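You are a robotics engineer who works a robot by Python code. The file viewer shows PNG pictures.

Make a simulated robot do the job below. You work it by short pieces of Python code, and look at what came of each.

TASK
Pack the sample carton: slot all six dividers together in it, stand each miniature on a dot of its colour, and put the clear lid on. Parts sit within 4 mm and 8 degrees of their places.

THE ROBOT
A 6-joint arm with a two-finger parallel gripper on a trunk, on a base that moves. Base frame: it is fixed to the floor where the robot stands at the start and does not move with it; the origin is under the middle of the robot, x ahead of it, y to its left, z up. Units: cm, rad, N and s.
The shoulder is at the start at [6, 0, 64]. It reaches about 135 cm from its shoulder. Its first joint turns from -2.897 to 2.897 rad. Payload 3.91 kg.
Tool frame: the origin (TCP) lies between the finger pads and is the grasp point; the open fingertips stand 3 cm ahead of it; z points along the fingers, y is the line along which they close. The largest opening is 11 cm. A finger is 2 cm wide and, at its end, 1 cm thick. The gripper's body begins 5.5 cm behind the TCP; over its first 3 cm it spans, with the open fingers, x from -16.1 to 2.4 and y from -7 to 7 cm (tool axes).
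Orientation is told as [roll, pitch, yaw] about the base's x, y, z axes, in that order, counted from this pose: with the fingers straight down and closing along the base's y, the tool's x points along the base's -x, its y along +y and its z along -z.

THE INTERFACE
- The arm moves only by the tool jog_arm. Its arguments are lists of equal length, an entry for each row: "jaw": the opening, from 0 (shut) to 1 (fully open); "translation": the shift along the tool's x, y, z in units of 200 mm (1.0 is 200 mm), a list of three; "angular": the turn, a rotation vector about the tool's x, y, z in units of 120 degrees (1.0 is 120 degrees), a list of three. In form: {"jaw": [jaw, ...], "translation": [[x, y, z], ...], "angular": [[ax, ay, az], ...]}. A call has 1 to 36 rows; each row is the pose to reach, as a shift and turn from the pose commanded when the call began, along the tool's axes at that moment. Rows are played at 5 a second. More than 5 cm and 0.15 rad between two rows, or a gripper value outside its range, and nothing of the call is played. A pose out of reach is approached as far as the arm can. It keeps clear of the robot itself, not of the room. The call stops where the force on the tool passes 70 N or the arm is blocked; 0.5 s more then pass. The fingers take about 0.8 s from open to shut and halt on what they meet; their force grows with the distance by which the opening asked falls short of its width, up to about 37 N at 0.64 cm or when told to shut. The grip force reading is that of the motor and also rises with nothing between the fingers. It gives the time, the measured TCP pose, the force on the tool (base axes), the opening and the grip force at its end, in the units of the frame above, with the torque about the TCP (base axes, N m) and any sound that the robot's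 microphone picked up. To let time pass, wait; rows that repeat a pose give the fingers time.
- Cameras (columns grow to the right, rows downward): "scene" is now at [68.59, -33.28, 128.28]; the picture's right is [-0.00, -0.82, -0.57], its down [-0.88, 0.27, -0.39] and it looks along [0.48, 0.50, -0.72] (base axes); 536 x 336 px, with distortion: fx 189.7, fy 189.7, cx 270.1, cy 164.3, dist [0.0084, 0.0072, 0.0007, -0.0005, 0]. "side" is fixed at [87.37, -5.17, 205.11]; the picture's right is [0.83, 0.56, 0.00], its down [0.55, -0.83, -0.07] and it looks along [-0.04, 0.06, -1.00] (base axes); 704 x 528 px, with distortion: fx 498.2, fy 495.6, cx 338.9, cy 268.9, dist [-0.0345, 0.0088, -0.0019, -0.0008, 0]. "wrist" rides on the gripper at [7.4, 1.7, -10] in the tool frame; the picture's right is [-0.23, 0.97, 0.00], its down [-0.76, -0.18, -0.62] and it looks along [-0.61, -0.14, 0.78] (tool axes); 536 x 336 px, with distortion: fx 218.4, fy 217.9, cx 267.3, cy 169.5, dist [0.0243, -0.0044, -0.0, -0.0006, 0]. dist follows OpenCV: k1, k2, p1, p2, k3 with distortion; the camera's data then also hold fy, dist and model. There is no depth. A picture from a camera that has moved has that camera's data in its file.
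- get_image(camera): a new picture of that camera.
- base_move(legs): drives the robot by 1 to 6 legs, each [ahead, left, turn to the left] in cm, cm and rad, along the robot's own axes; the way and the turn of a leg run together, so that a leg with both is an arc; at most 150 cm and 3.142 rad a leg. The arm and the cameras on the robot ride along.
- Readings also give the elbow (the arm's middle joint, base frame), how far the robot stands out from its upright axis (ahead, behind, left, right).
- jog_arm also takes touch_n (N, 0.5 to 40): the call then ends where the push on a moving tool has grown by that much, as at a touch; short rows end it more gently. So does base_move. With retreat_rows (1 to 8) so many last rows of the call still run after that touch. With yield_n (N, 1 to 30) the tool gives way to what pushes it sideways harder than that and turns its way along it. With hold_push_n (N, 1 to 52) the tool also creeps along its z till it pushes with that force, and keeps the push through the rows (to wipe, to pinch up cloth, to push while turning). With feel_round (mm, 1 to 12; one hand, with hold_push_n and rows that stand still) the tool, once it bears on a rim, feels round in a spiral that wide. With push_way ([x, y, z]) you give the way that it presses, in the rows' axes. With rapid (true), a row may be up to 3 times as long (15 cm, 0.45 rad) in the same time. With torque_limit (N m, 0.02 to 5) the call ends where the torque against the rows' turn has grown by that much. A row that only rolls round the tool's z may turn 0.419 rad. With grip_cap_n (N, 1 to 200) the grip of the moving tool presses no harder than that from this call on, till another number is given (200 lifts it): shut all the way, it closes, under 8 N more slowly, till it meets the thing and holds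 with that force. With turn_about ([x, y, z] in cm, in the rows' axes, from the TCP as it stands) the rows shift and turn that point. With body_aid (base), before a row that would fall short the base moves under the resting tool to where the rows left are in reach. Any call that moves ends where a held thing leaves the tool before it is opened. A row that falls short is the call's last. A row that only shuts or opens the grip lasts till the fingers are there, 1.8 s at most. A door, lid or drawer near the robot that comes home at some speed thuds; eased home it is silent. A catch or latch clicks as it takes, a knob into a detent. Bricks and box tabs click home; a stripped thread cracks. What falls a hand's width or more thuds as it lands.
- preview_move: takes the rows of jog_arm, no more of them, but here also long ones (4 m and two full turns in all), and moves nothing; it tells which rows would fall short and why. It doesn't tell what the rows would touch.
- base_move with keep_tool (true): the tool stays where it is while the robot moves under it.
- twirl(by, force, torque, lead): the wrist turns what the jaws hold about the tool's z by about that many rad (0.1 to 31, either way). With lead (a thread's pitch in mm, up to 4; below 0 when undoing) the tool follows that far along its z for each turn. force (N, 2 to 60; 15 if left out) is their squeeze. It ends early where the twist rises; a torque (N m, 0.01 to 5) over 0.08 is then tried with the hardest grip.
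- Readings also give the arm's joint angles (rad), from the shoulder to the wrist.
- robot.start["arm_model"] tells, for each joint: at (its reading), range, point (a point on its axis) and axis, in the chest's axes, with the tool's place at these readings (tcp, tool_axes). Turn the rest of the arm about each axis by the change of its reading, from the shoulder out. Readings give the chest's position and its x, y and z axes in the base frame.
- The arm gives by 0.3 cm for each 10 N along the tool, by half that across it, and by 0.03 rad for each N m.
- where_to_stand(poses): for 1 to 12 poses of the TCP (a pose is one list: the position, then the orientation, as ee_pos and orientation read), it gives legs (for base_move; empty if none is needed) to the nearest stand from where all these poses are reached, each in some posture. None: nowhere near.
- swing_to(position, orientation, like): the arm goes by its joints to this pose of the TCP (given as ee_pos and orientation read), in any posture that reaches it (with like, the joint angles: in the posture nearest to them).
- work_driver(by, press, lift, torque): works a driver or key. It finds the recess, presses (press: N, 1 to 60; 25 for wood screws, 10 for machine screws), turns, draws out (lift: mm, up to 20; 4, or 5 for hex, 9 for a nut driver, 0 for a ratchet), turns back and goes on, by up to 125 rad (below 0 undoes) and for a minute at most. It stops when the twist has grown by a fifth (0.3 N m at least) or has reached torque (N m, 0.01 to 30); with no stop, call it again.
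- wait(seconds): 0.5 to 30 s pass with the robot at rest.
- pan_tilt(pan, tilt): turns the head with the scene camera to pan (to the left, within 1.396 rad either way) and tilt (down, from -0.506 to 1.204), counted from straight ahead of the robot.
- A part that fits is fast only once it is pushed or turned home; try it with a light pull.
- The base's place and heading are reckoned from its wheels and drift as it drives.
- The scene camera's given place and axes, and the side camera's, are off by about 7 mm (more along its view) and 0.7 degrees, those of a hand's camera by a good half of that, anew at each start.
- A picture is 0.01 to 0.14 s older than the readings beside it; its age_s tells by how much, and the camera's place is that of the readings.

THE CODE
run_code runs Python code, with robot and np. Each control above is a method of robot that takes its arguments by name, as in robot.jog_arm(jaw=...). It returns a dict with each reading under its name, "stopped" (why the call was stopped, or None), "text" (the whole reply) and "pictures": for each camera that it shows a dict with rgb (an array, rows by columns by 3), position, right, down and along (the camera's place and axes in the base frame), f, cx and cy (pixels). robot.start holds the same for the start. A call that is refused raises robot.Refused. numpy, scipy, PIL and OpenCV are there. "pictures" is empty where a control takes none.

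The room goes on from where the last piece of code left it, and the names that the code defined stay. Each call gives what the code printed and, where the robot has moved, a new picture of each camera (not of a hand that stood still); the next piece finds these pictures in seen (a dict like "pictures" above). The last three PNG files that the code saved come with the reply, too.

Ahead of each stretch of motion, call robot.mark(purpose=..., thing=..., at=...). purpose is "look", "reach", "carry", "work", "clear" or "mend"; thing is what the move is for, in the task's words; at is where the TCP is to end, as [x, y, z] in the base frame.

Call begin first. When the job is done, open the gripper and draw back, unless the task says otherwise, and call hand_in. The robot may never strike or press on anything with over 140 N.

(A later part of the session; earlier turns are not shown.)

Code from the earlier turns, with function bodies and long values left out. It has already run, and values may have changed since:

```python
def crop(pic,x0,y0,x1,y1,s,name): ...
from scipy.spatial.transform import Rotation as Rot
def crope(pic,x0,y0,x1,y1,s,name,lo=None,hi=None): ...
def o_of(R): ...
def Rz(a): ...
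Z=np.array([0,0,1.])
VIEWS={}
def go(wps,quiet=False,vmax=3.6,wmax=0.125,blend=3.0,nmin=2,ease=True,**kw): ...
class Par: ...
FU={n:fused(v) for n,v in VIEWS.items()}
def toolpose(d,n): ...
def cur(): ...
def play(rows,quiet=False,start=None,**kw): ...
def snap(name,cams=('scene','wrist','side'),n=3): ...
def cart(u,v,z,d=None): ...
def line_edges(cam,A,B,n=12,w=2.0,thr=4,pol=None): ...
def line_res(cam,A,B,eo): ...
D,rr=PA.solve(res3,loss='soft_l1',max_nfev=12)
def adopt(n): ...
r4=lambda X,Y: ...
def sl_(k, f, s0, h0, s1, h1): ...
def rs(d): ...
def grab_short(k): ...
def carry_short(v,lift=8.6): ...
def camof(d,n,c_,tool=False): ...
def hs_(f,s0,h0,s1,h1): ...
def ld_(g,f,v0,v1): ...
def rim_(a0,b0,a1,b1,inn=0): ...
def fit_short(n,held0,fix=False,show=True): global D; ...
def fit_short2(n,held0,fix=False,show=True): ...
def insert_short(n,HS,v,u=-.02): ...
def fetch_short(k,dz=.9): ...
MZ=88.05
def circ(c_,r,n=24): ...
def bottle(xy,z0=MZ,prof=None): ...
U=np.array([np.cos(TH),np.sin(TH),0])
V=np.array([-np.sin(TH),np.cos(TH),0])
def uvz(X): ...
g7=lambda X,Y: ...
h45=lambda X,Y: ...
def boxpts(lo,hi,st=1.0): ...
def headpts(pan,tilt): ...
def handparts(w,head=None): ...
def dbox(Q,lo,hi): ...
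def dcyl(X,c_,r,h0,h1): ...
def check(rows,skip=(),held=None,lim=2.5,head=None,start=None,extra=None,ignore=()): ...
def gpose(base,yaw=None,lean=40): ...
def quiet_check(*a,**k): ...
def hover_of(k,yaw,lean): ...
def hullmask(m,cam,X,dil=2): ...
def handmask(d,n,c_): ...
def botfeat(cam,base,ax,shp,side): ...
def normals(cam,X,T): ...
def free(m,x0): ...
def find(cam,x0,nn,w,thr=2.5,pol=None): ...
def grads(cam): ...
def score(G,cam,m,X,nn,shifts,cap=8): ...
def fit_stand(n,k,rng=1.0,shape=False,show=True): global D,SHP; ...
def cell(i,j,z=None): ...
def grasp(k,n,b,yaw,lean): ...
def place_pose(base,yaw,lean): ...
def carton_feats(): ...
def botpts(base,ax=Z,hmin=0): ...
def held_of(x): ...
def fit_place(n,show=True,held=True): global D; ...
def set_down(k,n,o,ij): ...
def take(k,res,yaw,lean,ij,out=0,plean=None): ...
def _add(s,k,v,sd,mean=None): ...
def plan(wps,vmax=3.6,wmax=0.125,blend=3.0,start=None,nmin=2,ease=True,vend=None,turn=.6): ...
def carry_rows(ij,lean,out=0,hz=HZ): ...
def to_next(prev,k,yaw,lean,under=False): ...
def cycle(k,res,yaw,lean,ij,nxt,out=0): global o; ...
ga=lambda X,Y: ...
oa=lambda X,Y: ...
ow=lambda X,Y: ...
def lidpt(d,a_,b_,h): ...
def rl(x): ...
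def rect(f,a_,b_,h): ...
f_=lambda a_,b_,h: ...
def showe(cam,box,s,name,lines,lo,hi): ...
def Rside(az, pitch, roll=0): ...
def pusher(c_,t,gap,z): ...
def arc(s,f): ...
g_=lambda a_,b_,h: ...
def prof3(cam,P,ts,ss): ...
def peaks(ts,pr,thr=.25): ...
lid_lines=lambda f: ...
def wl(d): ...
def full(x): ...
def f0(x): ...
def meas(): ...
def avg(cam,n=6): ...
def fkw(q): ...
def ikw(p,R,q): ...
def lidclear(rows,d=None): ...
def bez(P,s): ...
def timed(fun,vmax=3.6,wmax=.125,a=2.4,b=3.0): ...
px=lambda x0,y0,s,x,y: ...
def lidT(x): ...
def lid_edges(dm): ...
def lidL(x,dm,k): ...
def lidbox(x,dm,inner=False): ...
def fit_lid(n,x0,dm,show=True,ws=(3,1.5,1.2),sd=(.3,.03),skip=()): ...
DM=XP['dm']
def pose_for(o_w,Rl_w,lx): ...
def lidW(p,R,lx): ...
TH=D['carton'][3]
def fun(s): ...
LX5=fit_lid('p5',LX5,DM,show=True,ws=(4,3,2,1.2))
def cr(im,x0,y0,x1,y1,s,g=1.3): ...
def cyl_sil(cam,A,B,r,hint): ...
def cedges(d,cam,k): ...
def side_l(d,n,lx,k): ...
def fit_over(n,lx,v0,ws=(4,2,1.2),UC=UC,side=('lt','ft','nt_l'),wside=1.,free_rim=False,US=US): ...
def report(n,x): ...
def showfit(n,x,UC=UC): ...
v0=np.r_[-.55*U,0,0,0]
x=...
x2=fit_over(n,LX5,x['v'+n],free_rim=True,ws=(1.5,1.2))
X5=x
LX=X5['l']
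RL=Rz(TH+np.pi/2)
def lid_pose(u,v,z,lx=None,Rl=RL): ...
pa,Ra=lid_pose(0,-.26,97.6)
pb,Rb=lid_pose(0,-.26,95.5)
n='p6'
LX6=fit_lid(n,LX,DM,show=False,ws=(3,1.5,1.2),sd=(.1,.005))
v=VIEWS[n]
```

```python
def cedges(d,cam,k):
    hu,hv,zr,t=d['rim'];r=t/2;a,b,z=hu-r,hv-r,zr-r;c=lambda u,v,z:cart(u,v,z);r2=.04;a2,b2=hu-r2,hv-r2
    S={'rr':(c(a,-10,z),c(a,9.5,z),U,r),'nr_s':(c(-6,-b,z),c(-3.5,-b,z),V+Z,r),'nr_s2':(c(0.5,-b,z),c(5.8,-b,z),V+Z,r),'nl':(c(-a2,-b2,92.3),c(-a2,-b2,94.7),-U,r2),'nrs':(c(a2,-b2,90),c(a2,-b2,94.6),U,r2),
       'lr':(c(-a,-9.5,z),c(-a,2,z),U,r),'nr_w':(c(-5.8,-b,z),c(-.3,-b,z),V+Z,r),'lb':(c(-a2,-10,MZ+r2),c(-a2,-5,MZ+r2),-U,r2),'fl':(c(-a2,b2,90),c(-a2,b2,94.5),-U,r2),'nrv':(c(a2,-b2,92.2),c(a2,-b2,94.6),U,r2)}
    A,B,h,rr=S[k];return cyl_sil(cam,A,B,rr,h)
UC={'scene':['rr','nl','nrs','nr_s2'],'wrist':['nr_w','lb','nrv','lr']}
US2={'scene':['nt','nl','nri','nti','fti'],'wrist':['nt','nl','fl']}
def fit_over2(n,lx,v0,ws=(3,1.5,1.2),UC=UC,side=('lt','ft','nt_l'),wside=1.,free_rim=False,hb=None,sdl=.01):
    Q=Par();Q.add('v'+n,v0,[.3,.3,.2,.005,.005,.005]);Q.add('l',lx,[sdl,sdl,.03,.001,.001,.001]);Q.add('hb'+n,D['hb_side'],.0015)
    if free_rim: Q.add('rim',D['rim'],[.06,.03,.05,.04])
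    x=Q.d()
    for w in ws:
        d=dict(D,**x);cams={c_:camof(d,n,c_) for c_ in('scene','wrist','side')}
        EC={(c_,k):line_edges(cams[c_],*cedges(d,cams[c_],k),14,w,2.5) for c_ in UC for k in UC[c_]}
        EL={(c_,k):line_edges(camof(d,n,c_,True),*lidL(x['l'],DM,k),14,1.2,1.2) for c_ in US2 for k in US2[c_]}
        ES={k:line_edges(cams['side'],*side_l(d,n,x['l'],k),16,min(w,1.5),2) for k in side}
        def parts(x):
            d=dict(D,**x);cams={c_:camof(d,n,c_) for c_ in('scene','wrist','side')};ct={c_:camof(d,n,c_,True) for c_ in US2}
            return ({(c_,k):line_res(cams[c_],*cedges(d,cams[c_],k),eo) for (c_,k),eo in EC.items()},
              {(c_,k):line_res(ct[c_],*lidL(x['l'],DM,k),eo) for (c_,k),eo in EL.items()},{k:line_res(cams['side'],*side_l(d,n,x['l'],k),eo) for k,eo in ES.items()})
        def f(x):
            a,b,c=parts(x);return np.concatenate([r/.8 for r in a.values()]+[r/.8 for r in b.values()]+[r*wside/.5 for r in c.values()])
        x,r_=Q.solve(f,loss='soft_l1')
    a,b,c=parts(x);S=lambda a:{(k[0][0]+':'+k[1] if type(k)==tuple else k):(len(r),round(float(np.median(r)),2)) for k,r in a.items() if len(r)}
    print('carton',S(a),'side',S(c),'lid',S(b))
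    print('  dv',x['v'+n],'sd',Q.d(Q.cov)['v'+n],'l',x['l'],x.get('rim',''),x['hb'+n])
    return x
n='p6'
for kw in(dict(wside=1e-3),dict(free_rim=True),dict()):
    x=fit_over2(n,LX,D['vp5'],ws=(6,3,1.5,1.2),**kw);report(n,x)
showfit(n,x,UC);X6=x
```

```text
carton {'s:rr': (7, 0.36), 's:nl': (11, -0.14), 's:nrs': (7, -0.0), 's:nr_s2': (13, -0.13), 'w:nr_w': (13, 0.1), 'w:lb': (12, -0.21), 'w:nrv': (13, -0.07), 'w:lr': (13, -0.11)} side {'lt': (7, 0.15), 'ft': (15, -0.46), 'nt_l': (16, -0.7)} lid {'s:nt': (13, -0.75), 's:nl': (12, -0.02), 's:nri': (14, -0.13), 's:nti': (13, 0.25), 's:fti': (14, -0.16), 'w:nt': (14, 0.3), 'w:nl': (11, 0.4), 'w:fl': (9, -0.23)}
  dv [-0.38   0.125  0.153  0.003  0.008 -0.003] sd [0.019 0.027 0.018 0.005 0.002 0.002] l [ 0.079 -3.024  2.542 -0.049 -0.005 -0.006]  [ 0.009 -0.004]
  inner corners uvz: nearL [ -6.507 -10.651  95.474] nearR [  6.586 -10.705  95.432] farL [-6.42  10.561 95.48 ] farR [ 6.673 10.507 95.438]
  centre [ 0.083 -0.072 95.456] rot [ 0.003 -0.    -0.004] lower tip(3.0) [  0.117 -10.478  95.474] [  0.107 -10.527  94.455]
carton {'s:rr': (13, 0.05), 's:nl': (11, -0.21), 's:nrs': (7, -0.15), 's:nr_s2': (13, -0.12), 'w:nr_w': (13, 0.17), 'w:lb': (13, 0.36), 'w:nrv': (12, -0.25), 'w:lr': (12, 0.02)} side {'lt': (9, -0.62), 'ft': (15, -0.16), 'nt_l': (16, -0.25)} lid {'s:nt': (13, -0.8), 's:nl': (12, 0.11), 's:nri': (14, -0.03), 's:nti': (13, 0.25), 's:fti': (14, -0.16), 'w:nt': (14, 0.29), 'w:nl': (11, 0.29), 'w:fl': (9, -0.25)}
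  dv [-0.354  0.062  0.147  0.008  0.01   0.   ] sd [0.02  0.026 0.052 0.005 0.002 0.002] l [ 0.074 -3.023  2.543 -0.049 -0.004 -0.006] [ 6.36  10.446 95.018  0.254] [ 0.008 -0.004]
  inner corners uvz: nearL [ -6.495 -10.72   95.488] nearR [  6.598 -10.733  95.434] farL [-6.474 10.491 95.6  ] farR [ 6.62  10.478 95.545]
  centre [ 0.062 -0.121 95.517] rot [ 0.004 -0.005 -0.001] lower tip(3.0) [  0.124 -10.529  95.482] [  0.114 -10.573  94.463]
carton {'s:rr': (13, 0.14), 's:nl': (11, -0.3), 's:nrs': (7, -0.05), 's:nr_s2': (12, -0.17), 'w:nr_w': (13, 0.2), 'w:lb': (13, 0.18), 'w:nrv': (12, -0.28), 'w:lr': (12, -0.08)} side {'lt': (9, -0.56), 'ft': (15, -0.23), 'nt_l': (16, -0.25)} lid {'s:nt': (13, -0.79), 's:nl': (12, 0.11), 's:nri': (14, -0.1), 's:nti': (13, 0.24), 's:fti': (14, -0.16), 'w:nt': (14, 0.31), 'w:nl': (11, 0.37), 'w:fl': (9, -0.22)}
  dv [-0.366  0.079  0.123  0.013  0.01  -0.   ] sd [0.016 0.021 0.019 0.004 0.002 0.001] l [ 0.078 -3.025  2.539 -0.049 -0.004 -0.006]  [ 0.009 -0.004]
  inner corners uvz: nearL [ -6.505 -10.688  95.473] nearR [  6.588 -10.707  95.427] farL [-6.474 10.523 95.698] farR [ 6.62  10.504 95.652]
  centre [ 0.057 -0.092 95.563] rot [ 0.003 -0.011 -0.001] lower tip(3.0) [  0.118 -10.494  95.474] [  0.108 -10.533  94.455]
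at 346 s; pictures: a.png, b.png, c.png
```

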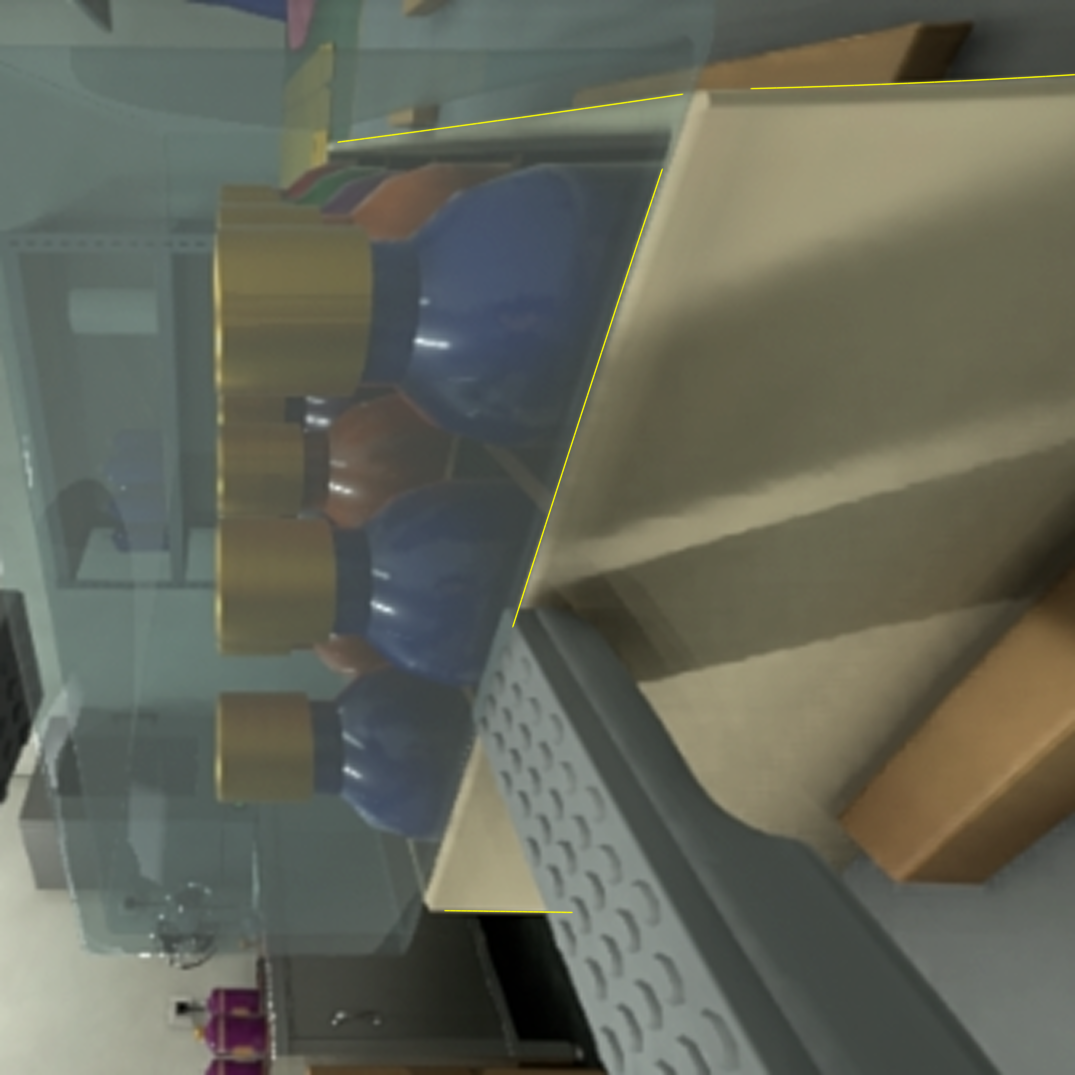

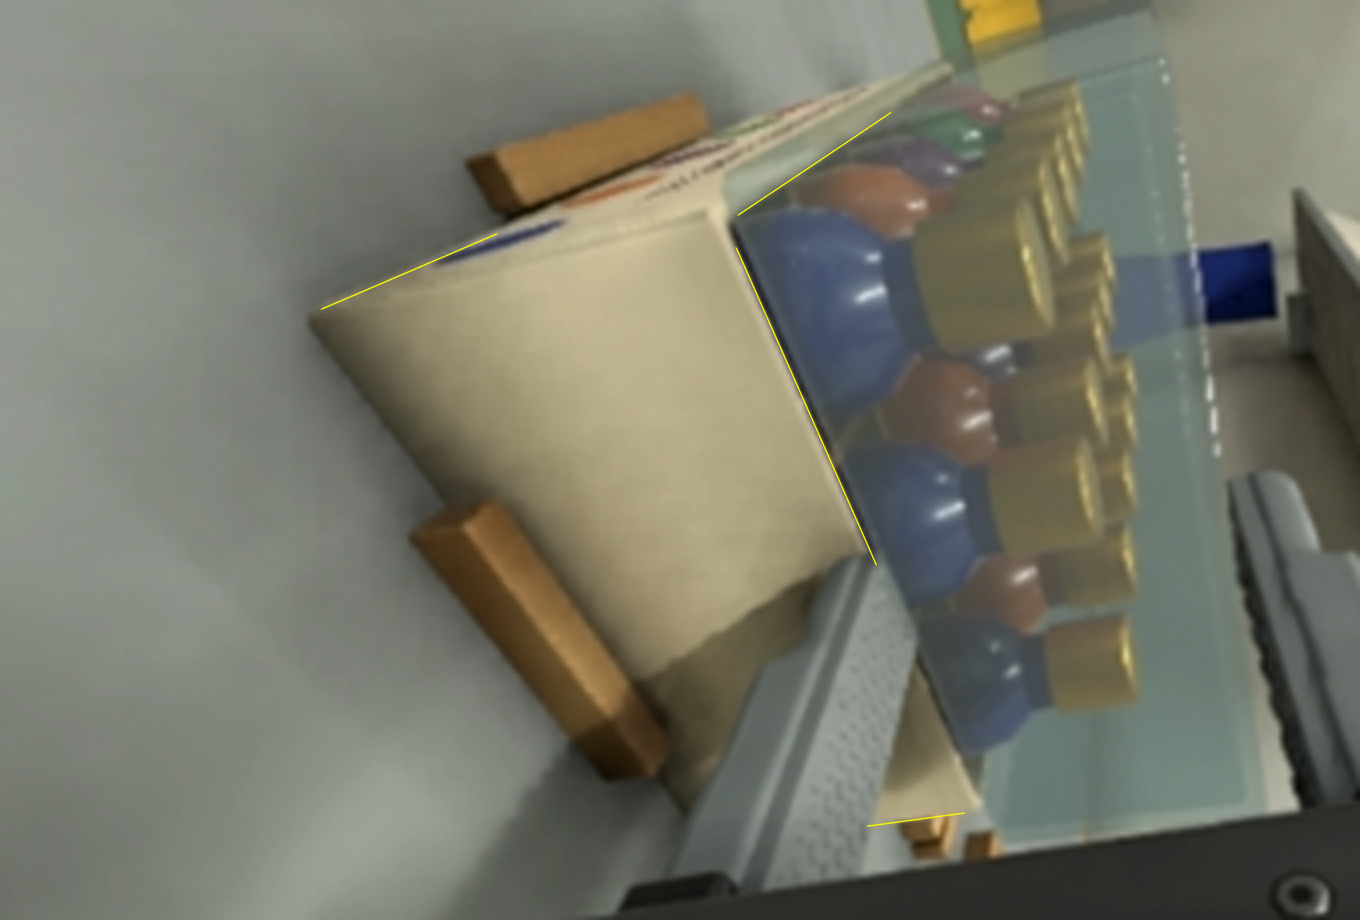

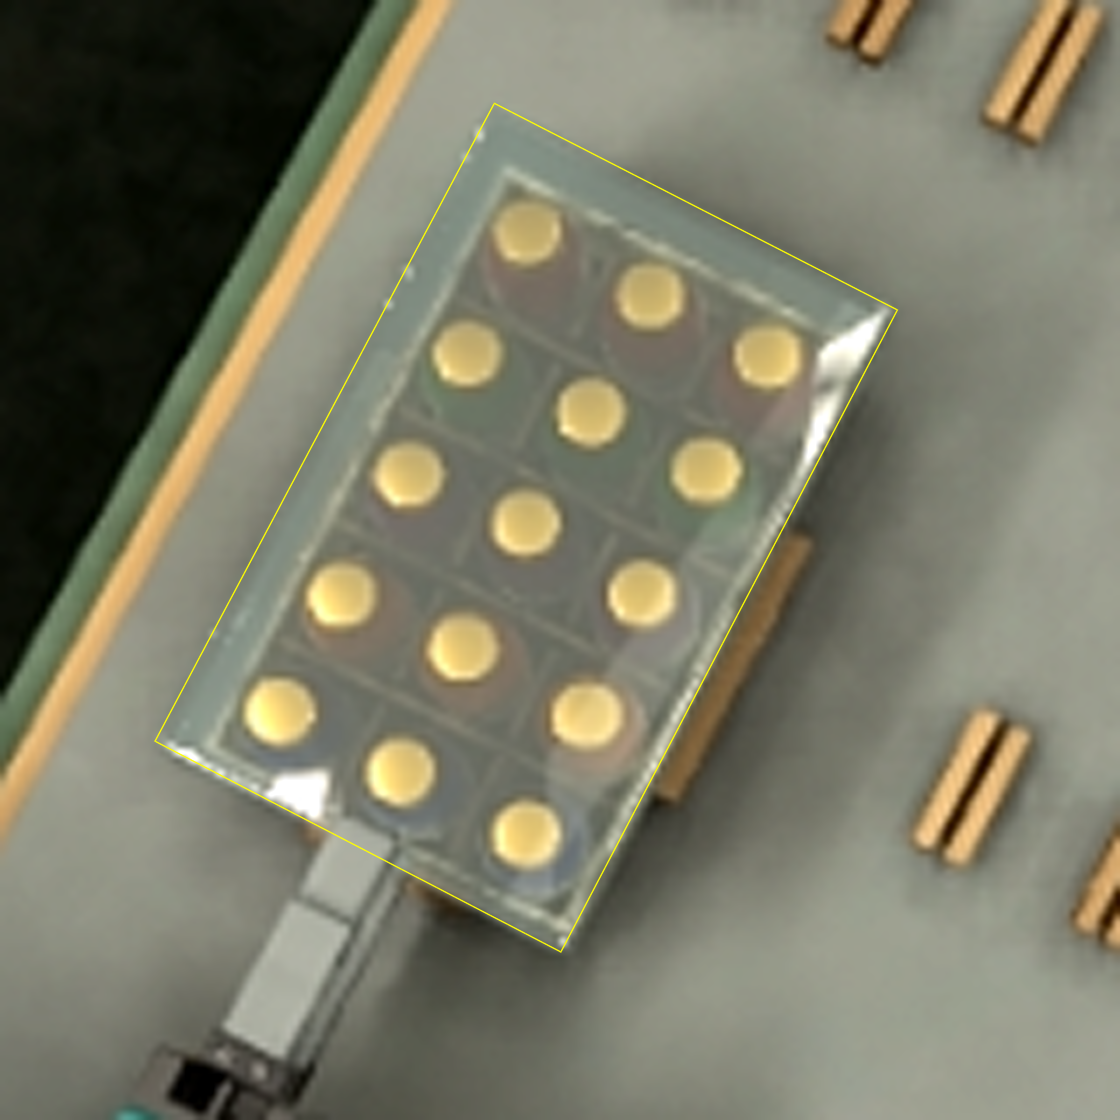

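```python
p,R=cur()
pt=p-.05*U+[0,0,-2.1]
r=go([(p-.05*U+[0,0,-.4],R,0.),(pt,R,0.)],vmax=.3,blend=.2,touch_n=3)
print(r['text'][:600])
snap('p7',n=8);n='p7';D['hb'+n]=X6['hbp6'].copy();D['v'+n]=X6['vp6'].copy()
v=VIEWS[n]
crope(v['scene'],140,0,460,336,3.3,'a.png',0,200);crope(v['wrist'],80,0,360,230,4.6,'b.png',10,220);crop(v['side'],240,160,400,320,7,'c.png')
```

```text
t 347.9 pos [76.83, -9.78, 97.53] ori [1.537, 0.001, 0.124] F [0.6, -1.1, 0.5] T [0.32, -0.04, 0.01] w 5.95 gf 17.0 stopped stopped in row 7: the force on the tool changed by as much as was asked; the commanded pose now lies on the row's line, as far along as the tool got
   > stopped in row 7: the force on the tool changed by as much as was asked; the commanded pose now lies on the row's line, as far along as the tool got
   rows 10 read-aim [ 0.494 -0.064  0.983] [ 0.016 -0.003 -0.005]
t: 347.9
ee_pos: [76.83, -9.78, 97.53]
orientation: [1.537, 0.001, 0.124]
force: [0.6, -1.1, 0.5]
ft_torque: [0.32, -0.04, 0.01]
gripper_width: 5.95
grasp_force: 17.0
joint angles: [0.01, 0.396, 0.0, 1.599, 1.487, 1.672, -0.435]
elbow: [27.39, -30.08, 117.07]
joints allow a turn about the tool's z of: [3.316, -2.443]
robot x, y, heading: [-6.32, -30.16, 0.011]
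stands out: [95.0, 30.5, 30.5, 30.5]
chest position: [0.36, -29.84, 63.89]
chest axes: [[0.9999, 0.0106, -0.0046], [-0.0106, 0.9999, 0.0], [0.0046, 0.0001, 1.0]]
head pan, tilt: [0.035, 0.541]
stopped in row 7: the force on the tool chan
at 348 s; pictures: scene, wrist, side, a.png, b.png, c.png
```

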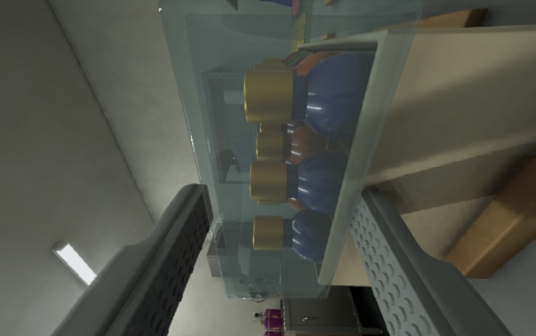

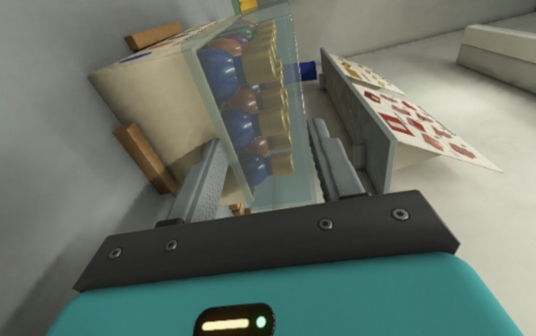

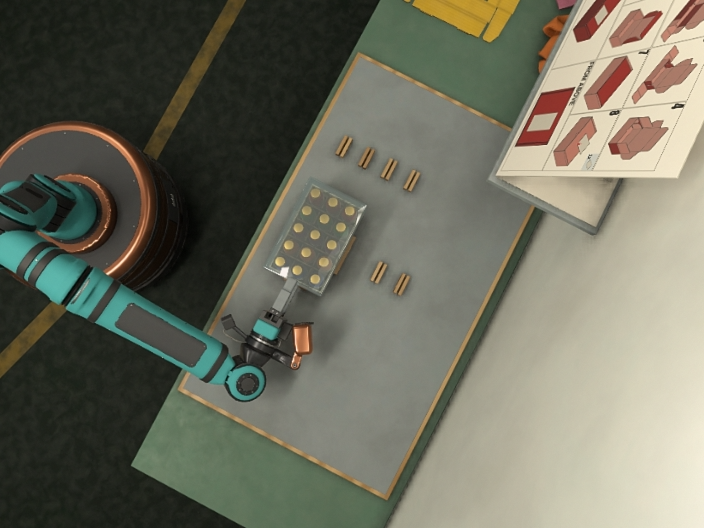

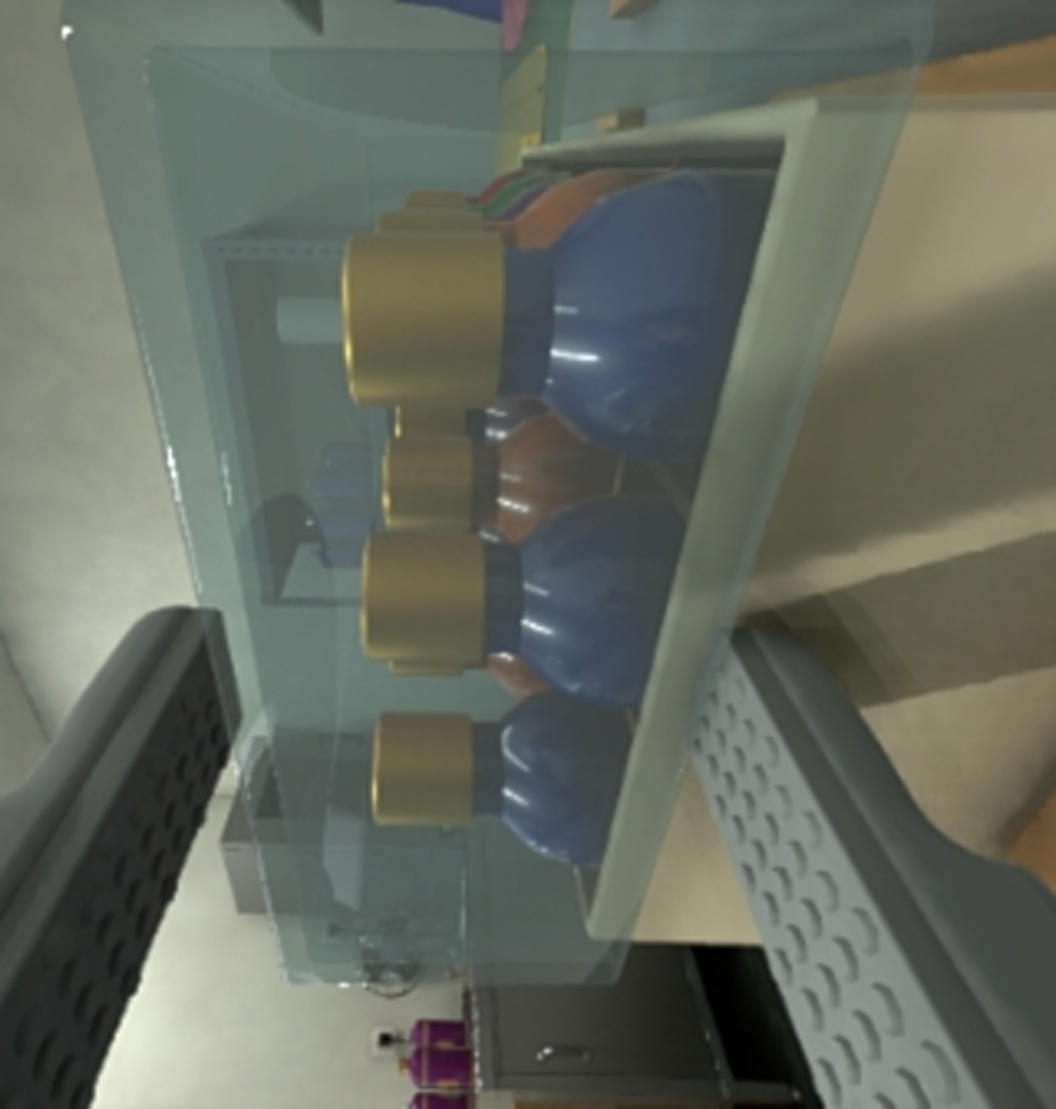

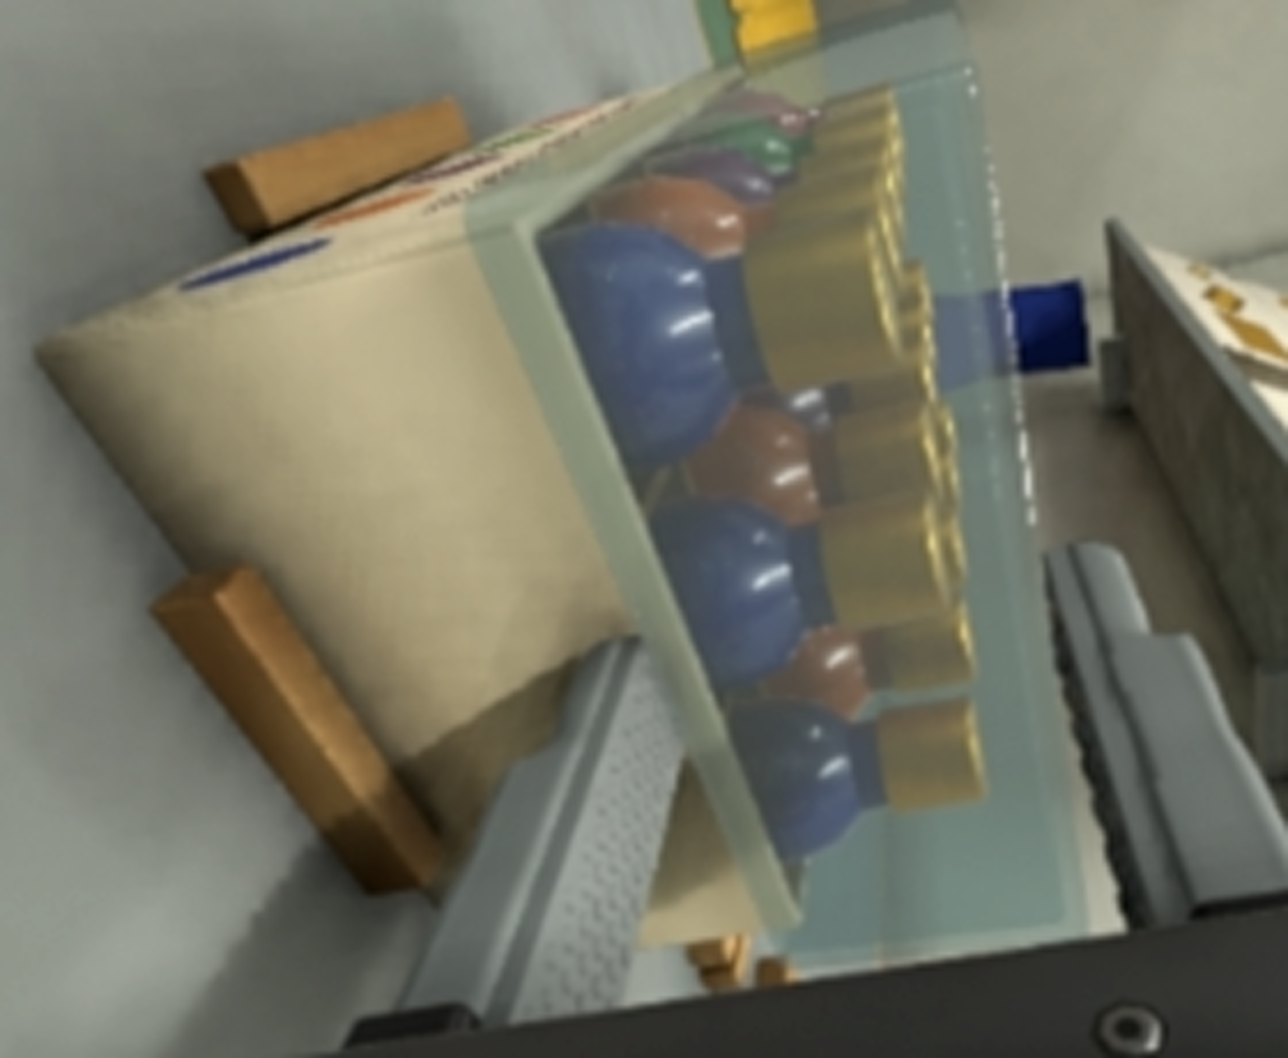

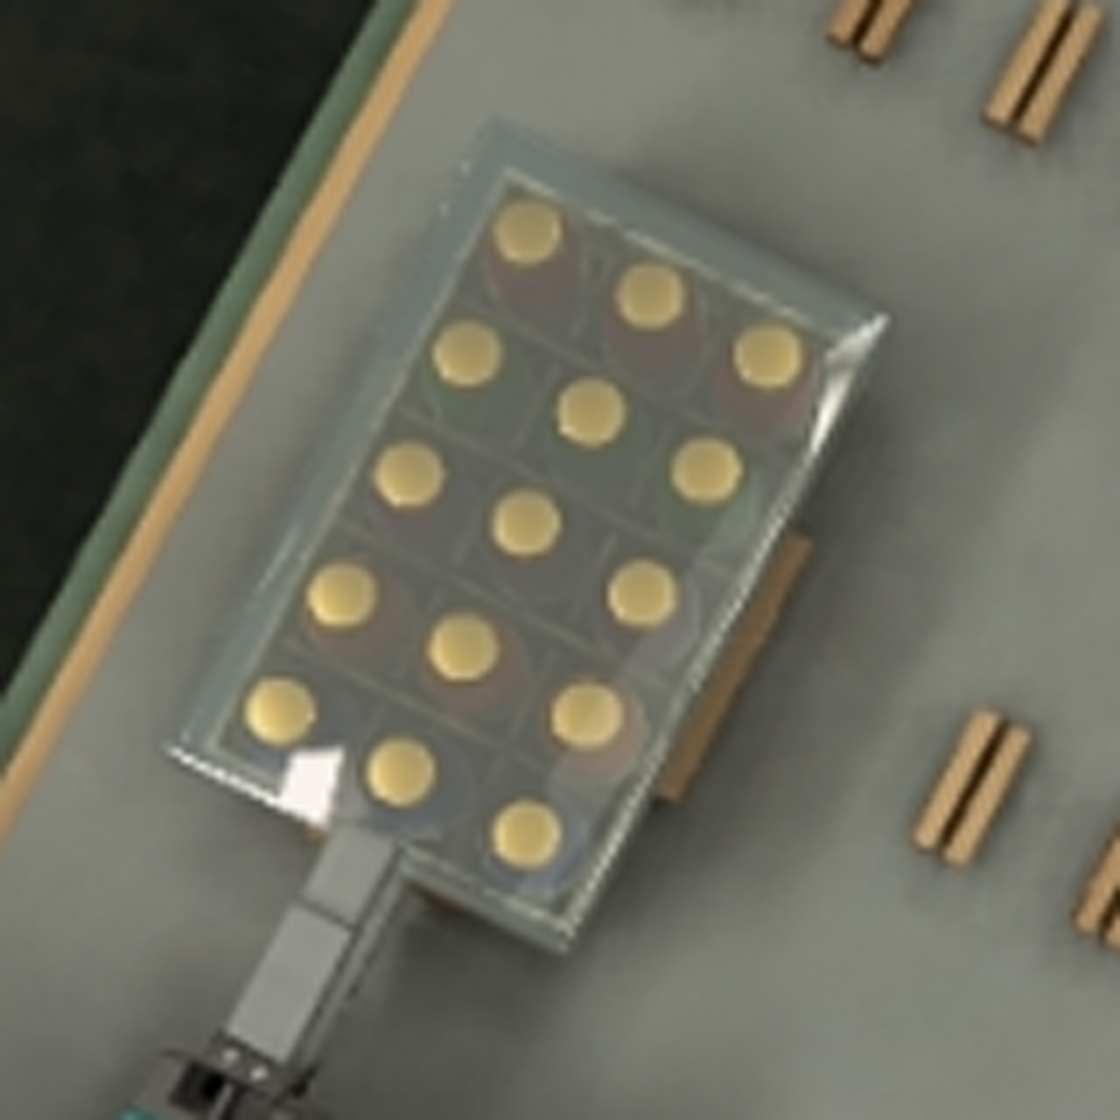

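```python
def cedges(d,cam,k):
    hu,hv,zr,t=d['rim'];r=t/2;a,b,z=hu-r,hv-r,zr-r;c=lambda u,v,z:cart(u,v,z);r2=.04;a2,b2=hu-r2,hv-r2
    S={'rr':(c(a,-10,z),c(a,9.5,z),U,r),'nr_s':(c(-6,-b,z),c(-3.5,-b,z),V+Z,r),'nr_s2':(c(-5.8,-b,z),c(5.8,-b,z),V+Z,r),'nl':(c(-a2,-b2,91.5),c(-a2,-b2,94.7),-U,r2),'nrs':(c(a2,-b2,89),c(a2,-b2,94.6),U,r2),
       'lr':(c(-a,-9.5,z),c(-a,2,z),U,r),'nr_w':(c(-5.8,-b,z),c(5.5,-b,z),V+Z,r),'lb':(c(-a2,-10,MZ+r2),c(-a2,-5,MZ+r2),-U,r2),'fl':(c(-a2,b2,90),c(-a2,b2,94.5),-U,r2),'nrv':(c(a2,-b2,91.8),c(a2,-b2,94.6),U,r2)}
    A,B,h,rr=S[k];return cyl_sil(cam,A,B,rr,h)
n='p7'
for kw in(dict(wside=1e-3),dict(free_rim=True),dict()):
    x=fit_over2(n,LX,.5*(D['vp5']+X6['vp6']),ws=(5,3,1.5,1.2),**kw);report(n,x)
showfit(n,x,UC);X7=x
print(robot.wait.__doc__)
for m in('p5','p6','p7'): print(m,uvz(FU[m][0]),o_of(FU[m][1]))
```

```text
carton {'s:rr': (12, 0.11), 's:nl': (14, 0.09), 's:nrs': (8, 0.07), 's:nr_s2': (14, -0.17), 'w:nr_w': (14, 0.26), 'w:lb': (12, -0.39), 'w:nrv': (14, 0.0), 'w:lr': (14, -0.11)} side {'lt': (5, 0.22), 'ft': (16, -0.48), 'nt_l': (16, -0.29)} lid {'s:nt': (12, -0.38), 's:nl': (14, -0.04), 's:nri': (14, -0.12), 's:nti': (14, 0.11), 's:fti': (5, 0.21), 'w:nt': (14, 0.43), 'w:nl': (11, 0.34), 'w:fl': (9, -0.21)}
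  dv [-0.404  0.153  0.063  0.011  0.006 -0.   ] sd [0.015 0.025 0.019 0.005 0.002 0.002] l [ 0.078 -3.022  2.546 -0.049 -0.004 -0.006]  [ 0.009 -0.004]
  inner corners uvz: nearL [ -6.492 -10.649  94.543] nearR [  6.601 -10.674  94.552] farL [-6.452 10.556 95.107] farR [ 6.641 10.531 95.116]
  centre [ 0.075 -0.059 94.83 ] rot [-0.001 -0.027 -0.002] lower tip(3.0) [  0.131 -10.467  94.572] [  0.126 -10.489  93.552]
carton {'s:rr': (13, 0.02), 's:nl': (14, 0.03), 's:nrs': (8, -0.04), 's:nr_s2': (14, -0.14), 'w:nr_w': (14, 0.32), 'w:lb': (11, -0.11), 'w:nrv': (14, -0.02), 'w:lr': (14, 0.0)} side {'lt': (8, -0.22), 'ft': (16, -0.23), 'nt_l': (16, 0.03)} lid {'s:nt': (12, -0.33), 's:nl': (14, 0.08), 's:nri': (14, -0.05), 's:nti': (14, 0.13), 's:fti': (5, 0.24), 'w:nt': (14, 0.43), 'w:nl': (11, 0.24), 'w:fl': (9, -0.28)}
  dv [-0.389  0.097  0.051  0.013  0.007  0.001] sd [0.017 0.025 0.052 0.005 0.002 0.002] l [ 0.071 -3.02   2.548 -0.049 -0.004 -0.006] [ 6.361 10.444 95.001  0.255] [ 0.009 -0.004]
  inner corners uvz: nearL [ -6.481 -10.708  94.538] nearR [  6.612 -10.717  94.544] farL [-6.467 10.496 95.141] farR [ 6.626 10.487 95.146]
  centre [ 0.072 -0.111 94.842] rot [-0.    -0.028 -0.001] lower tip(3.0) [  0.135 -10.519  94.565] [  0.13  -10.54   93.545]
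carton {'s:rr': (14, 0.13), 's:nl': (14, -0.11), 's:nrs': (8, 0.02), 's:nr_s2': (14, -0.16), 'w:nr_w': (14, 0.3), 'w:lb': (13, -0.43), 'w:nrv': (14, -0.07), 'w:lr': (14, -0.07)} side {'lt': (7, -0.46), 'ft': (16, -0.34), 'nt_l': (16, 0.04)} lid {'s:nt': (12, -0.36), 's:nl': (14, 0.09), 's:nri': (14, -0.09), 's:nti': (14, 0.13), 's:fti': (6, -0.18), 'w:nt': (14, 0.43), 'w:nl': (11, 0.31), 'w:fl': (9, -0.21)}
  dv [-0.398  0.118  0.04   0.019  0.007  0.001] sd [0.014 0.017 0.017 0.004 0.002 0.001] l [ 0.077 -3.022  2.541 -0.049 -0.004 -0.006]  [ 0.009 -0.004]
  inner corners uvz: nearL [ -6.493 -10.675  94.539] nearR [  6.601 -10.68   94.552] farL [-6.485 10.525 95.273] farR [ 6.609 10.519 95.286]
  centre [ 0.058 -0.078 94.913] rot [-0.001 -0.035 -0.   ] lower tip(3.0) [  0.129 -10.478  94.572] [  0.124 -10.492  93.552]
None
p5 [  0.153 -13.222 102.979] [1.519 0.002 0.127]
p6 [  0.51  -13.502  98.442] [1.519 0.002 0.126]
p7 [  0.535 -13.601  97.554] [1.537 0.    0.126]
at 348 s; pictures: a.png, b.png, c.png
```

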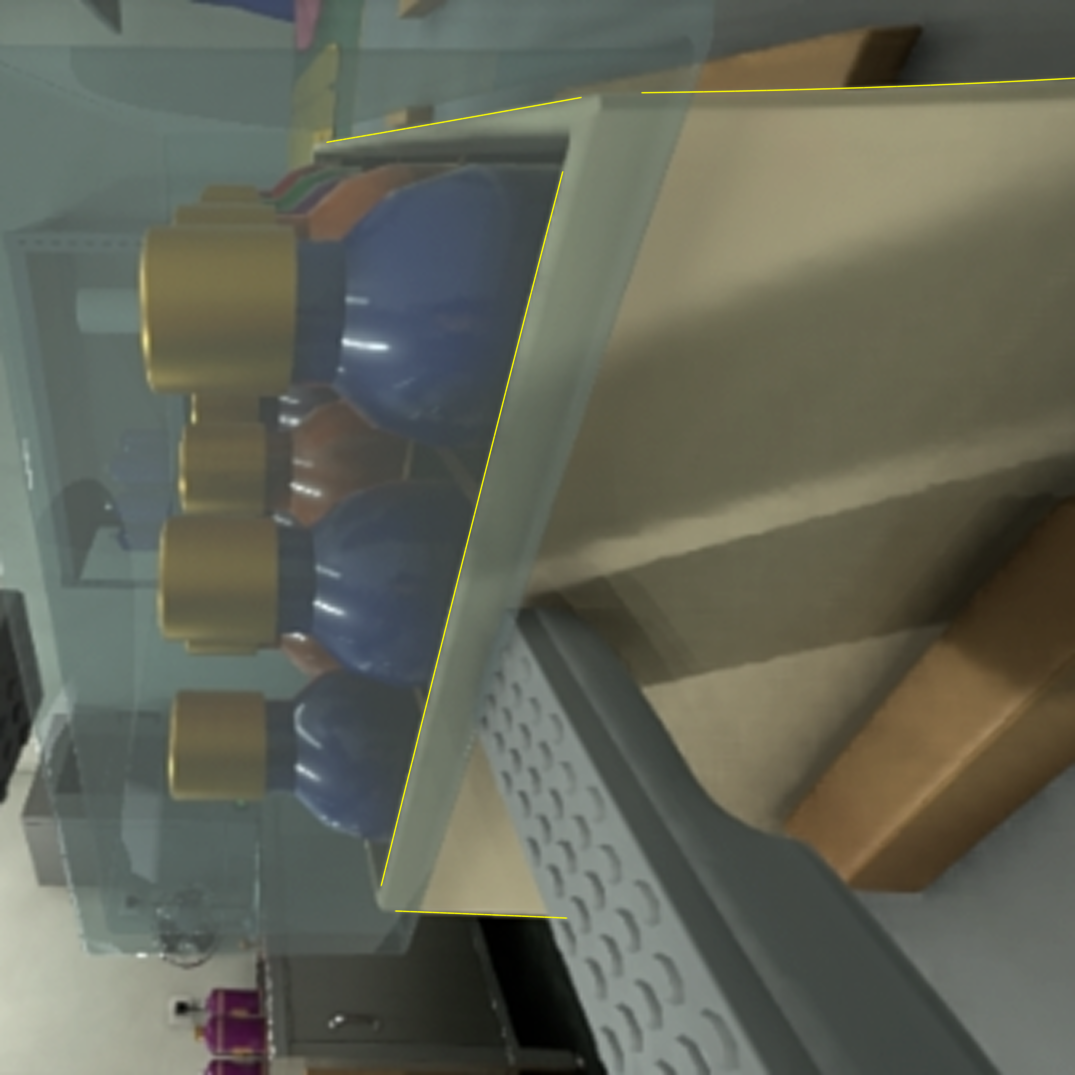

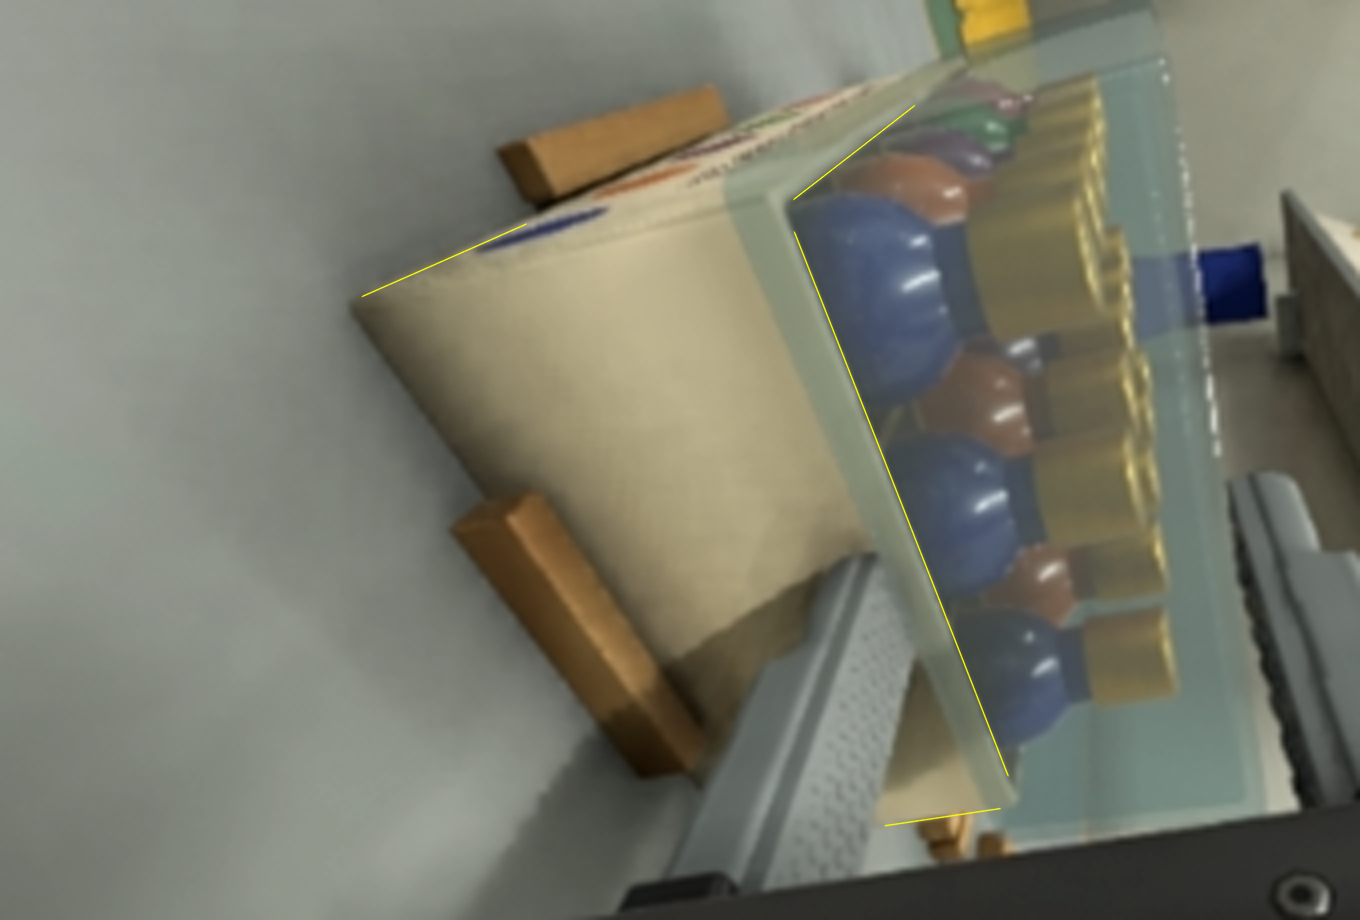

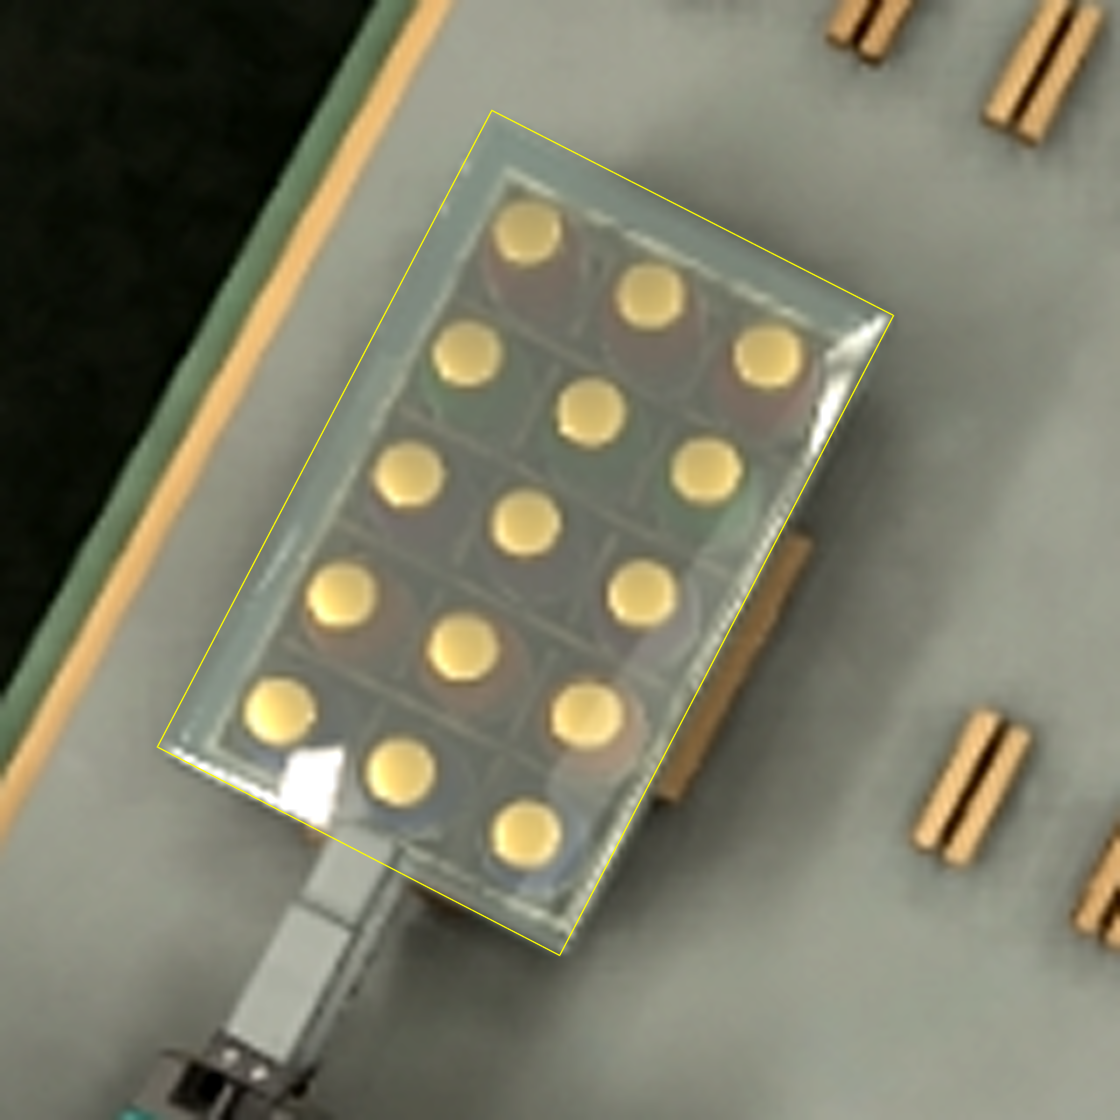

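```python
p,R=cur()
pt=p+.2*V-.05*U
r=play([(p+(pt-p)*f,R,0.) for f in(.35,.7,1.)],touch_n=6)
print(r['text'][-300:])
snap('p8',n=8);n='p8';D['hb'+n]=X7['hbp7'].copy();D['v'+n]=X7['vp7'].copy()
x=fit_over2(n,LX,.5*(D['vp5']+X6['vp6']),ws=(5,3,1.5,1.2),wside=1e-3);report(n,x);X8=x
v=VIEWS[n]
crope(v['scene'],140,0,460,336,3.3,'a.png',0,200);crope(v['wrist'],80,0,360,230,4.6,'b.png',10,220)
```

```text
t 349.0 pos [76.69, -9.6, 97.41] ori [1.513, 0.003, 0.128] F [0.5, -0.9, -2.0] T [-0.16, -0.04, 0.05] w 5.95 gf 17.4 stopped None
   rows 3 read-aim [-0.066 -0.012 -0.12 ] [-0.024 -0.001  0.004]

joints allow a turn about the tool's z of: [3.316, -2.443]
robot x, y, heading: [-6.32, -30.16, 0.011]
stands out: [94.9, 30.5, 30.5, 30.5]
chest position: [0.37, -29.84, 63.89]
chest axes: [[0.9999, 0.0105, -0.0048], [-0.0105, 0.9999, -0.0001], [0.0048, 0.0001, 1.0]]
head pan, tilt: [0.035, 0.541]
carton {'s:rr': (8, 0.33), 's:nl': (13, -0.05), 's:nrs': (8, 0.0), 's:nr_s2': (14, -0.16), 'w:nr_w': (14, 0.22), 'w:lb': (12, -0.23), 'w:nrv': (14, 0.03), 'w:lr': (14, -0.1)} side {'lt': (10, -0.13), 'ft': (15, -0.5), 'nt_l': (16, -0.44)} lid {'s:nt': (12, -0.49), 's:nl': (14, -0.09), 's:nri': (13, -0.06), 's:nti': (14, 0.08), 's:fti': (6, 0.5), 'w:nt': (14, 0.36), 'w:nl': (11, 0.33), 'w:fl': (9, -0.22)}
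  dv [-0.405  0.122  0.044  0.009  0.006 -0.002] sd [0.016 0.023 0.017 0.004 0.002 0.002] l [ 0.078 -3.025  2.545 -0.049 -0.004 -0.006]  [ 0.009 -0.004]
  inner corners uvz: nearL [ -6.554 -10.572  94.312] nearR [  6.539 -10.606  94.282] farL [-6.501 10.64  94.314] farR [ 6.593 10.606 94.283]
  centre [ 0.019  0.017 94.298] rot [ 0.002 -0.    -0.003] lower tip(3.0) [  0.069 -10.393  94.319] [  0.061 -10.443  93.3  ]
at 349 s; pictures: scene, wrist, side, a.png, b.png
```

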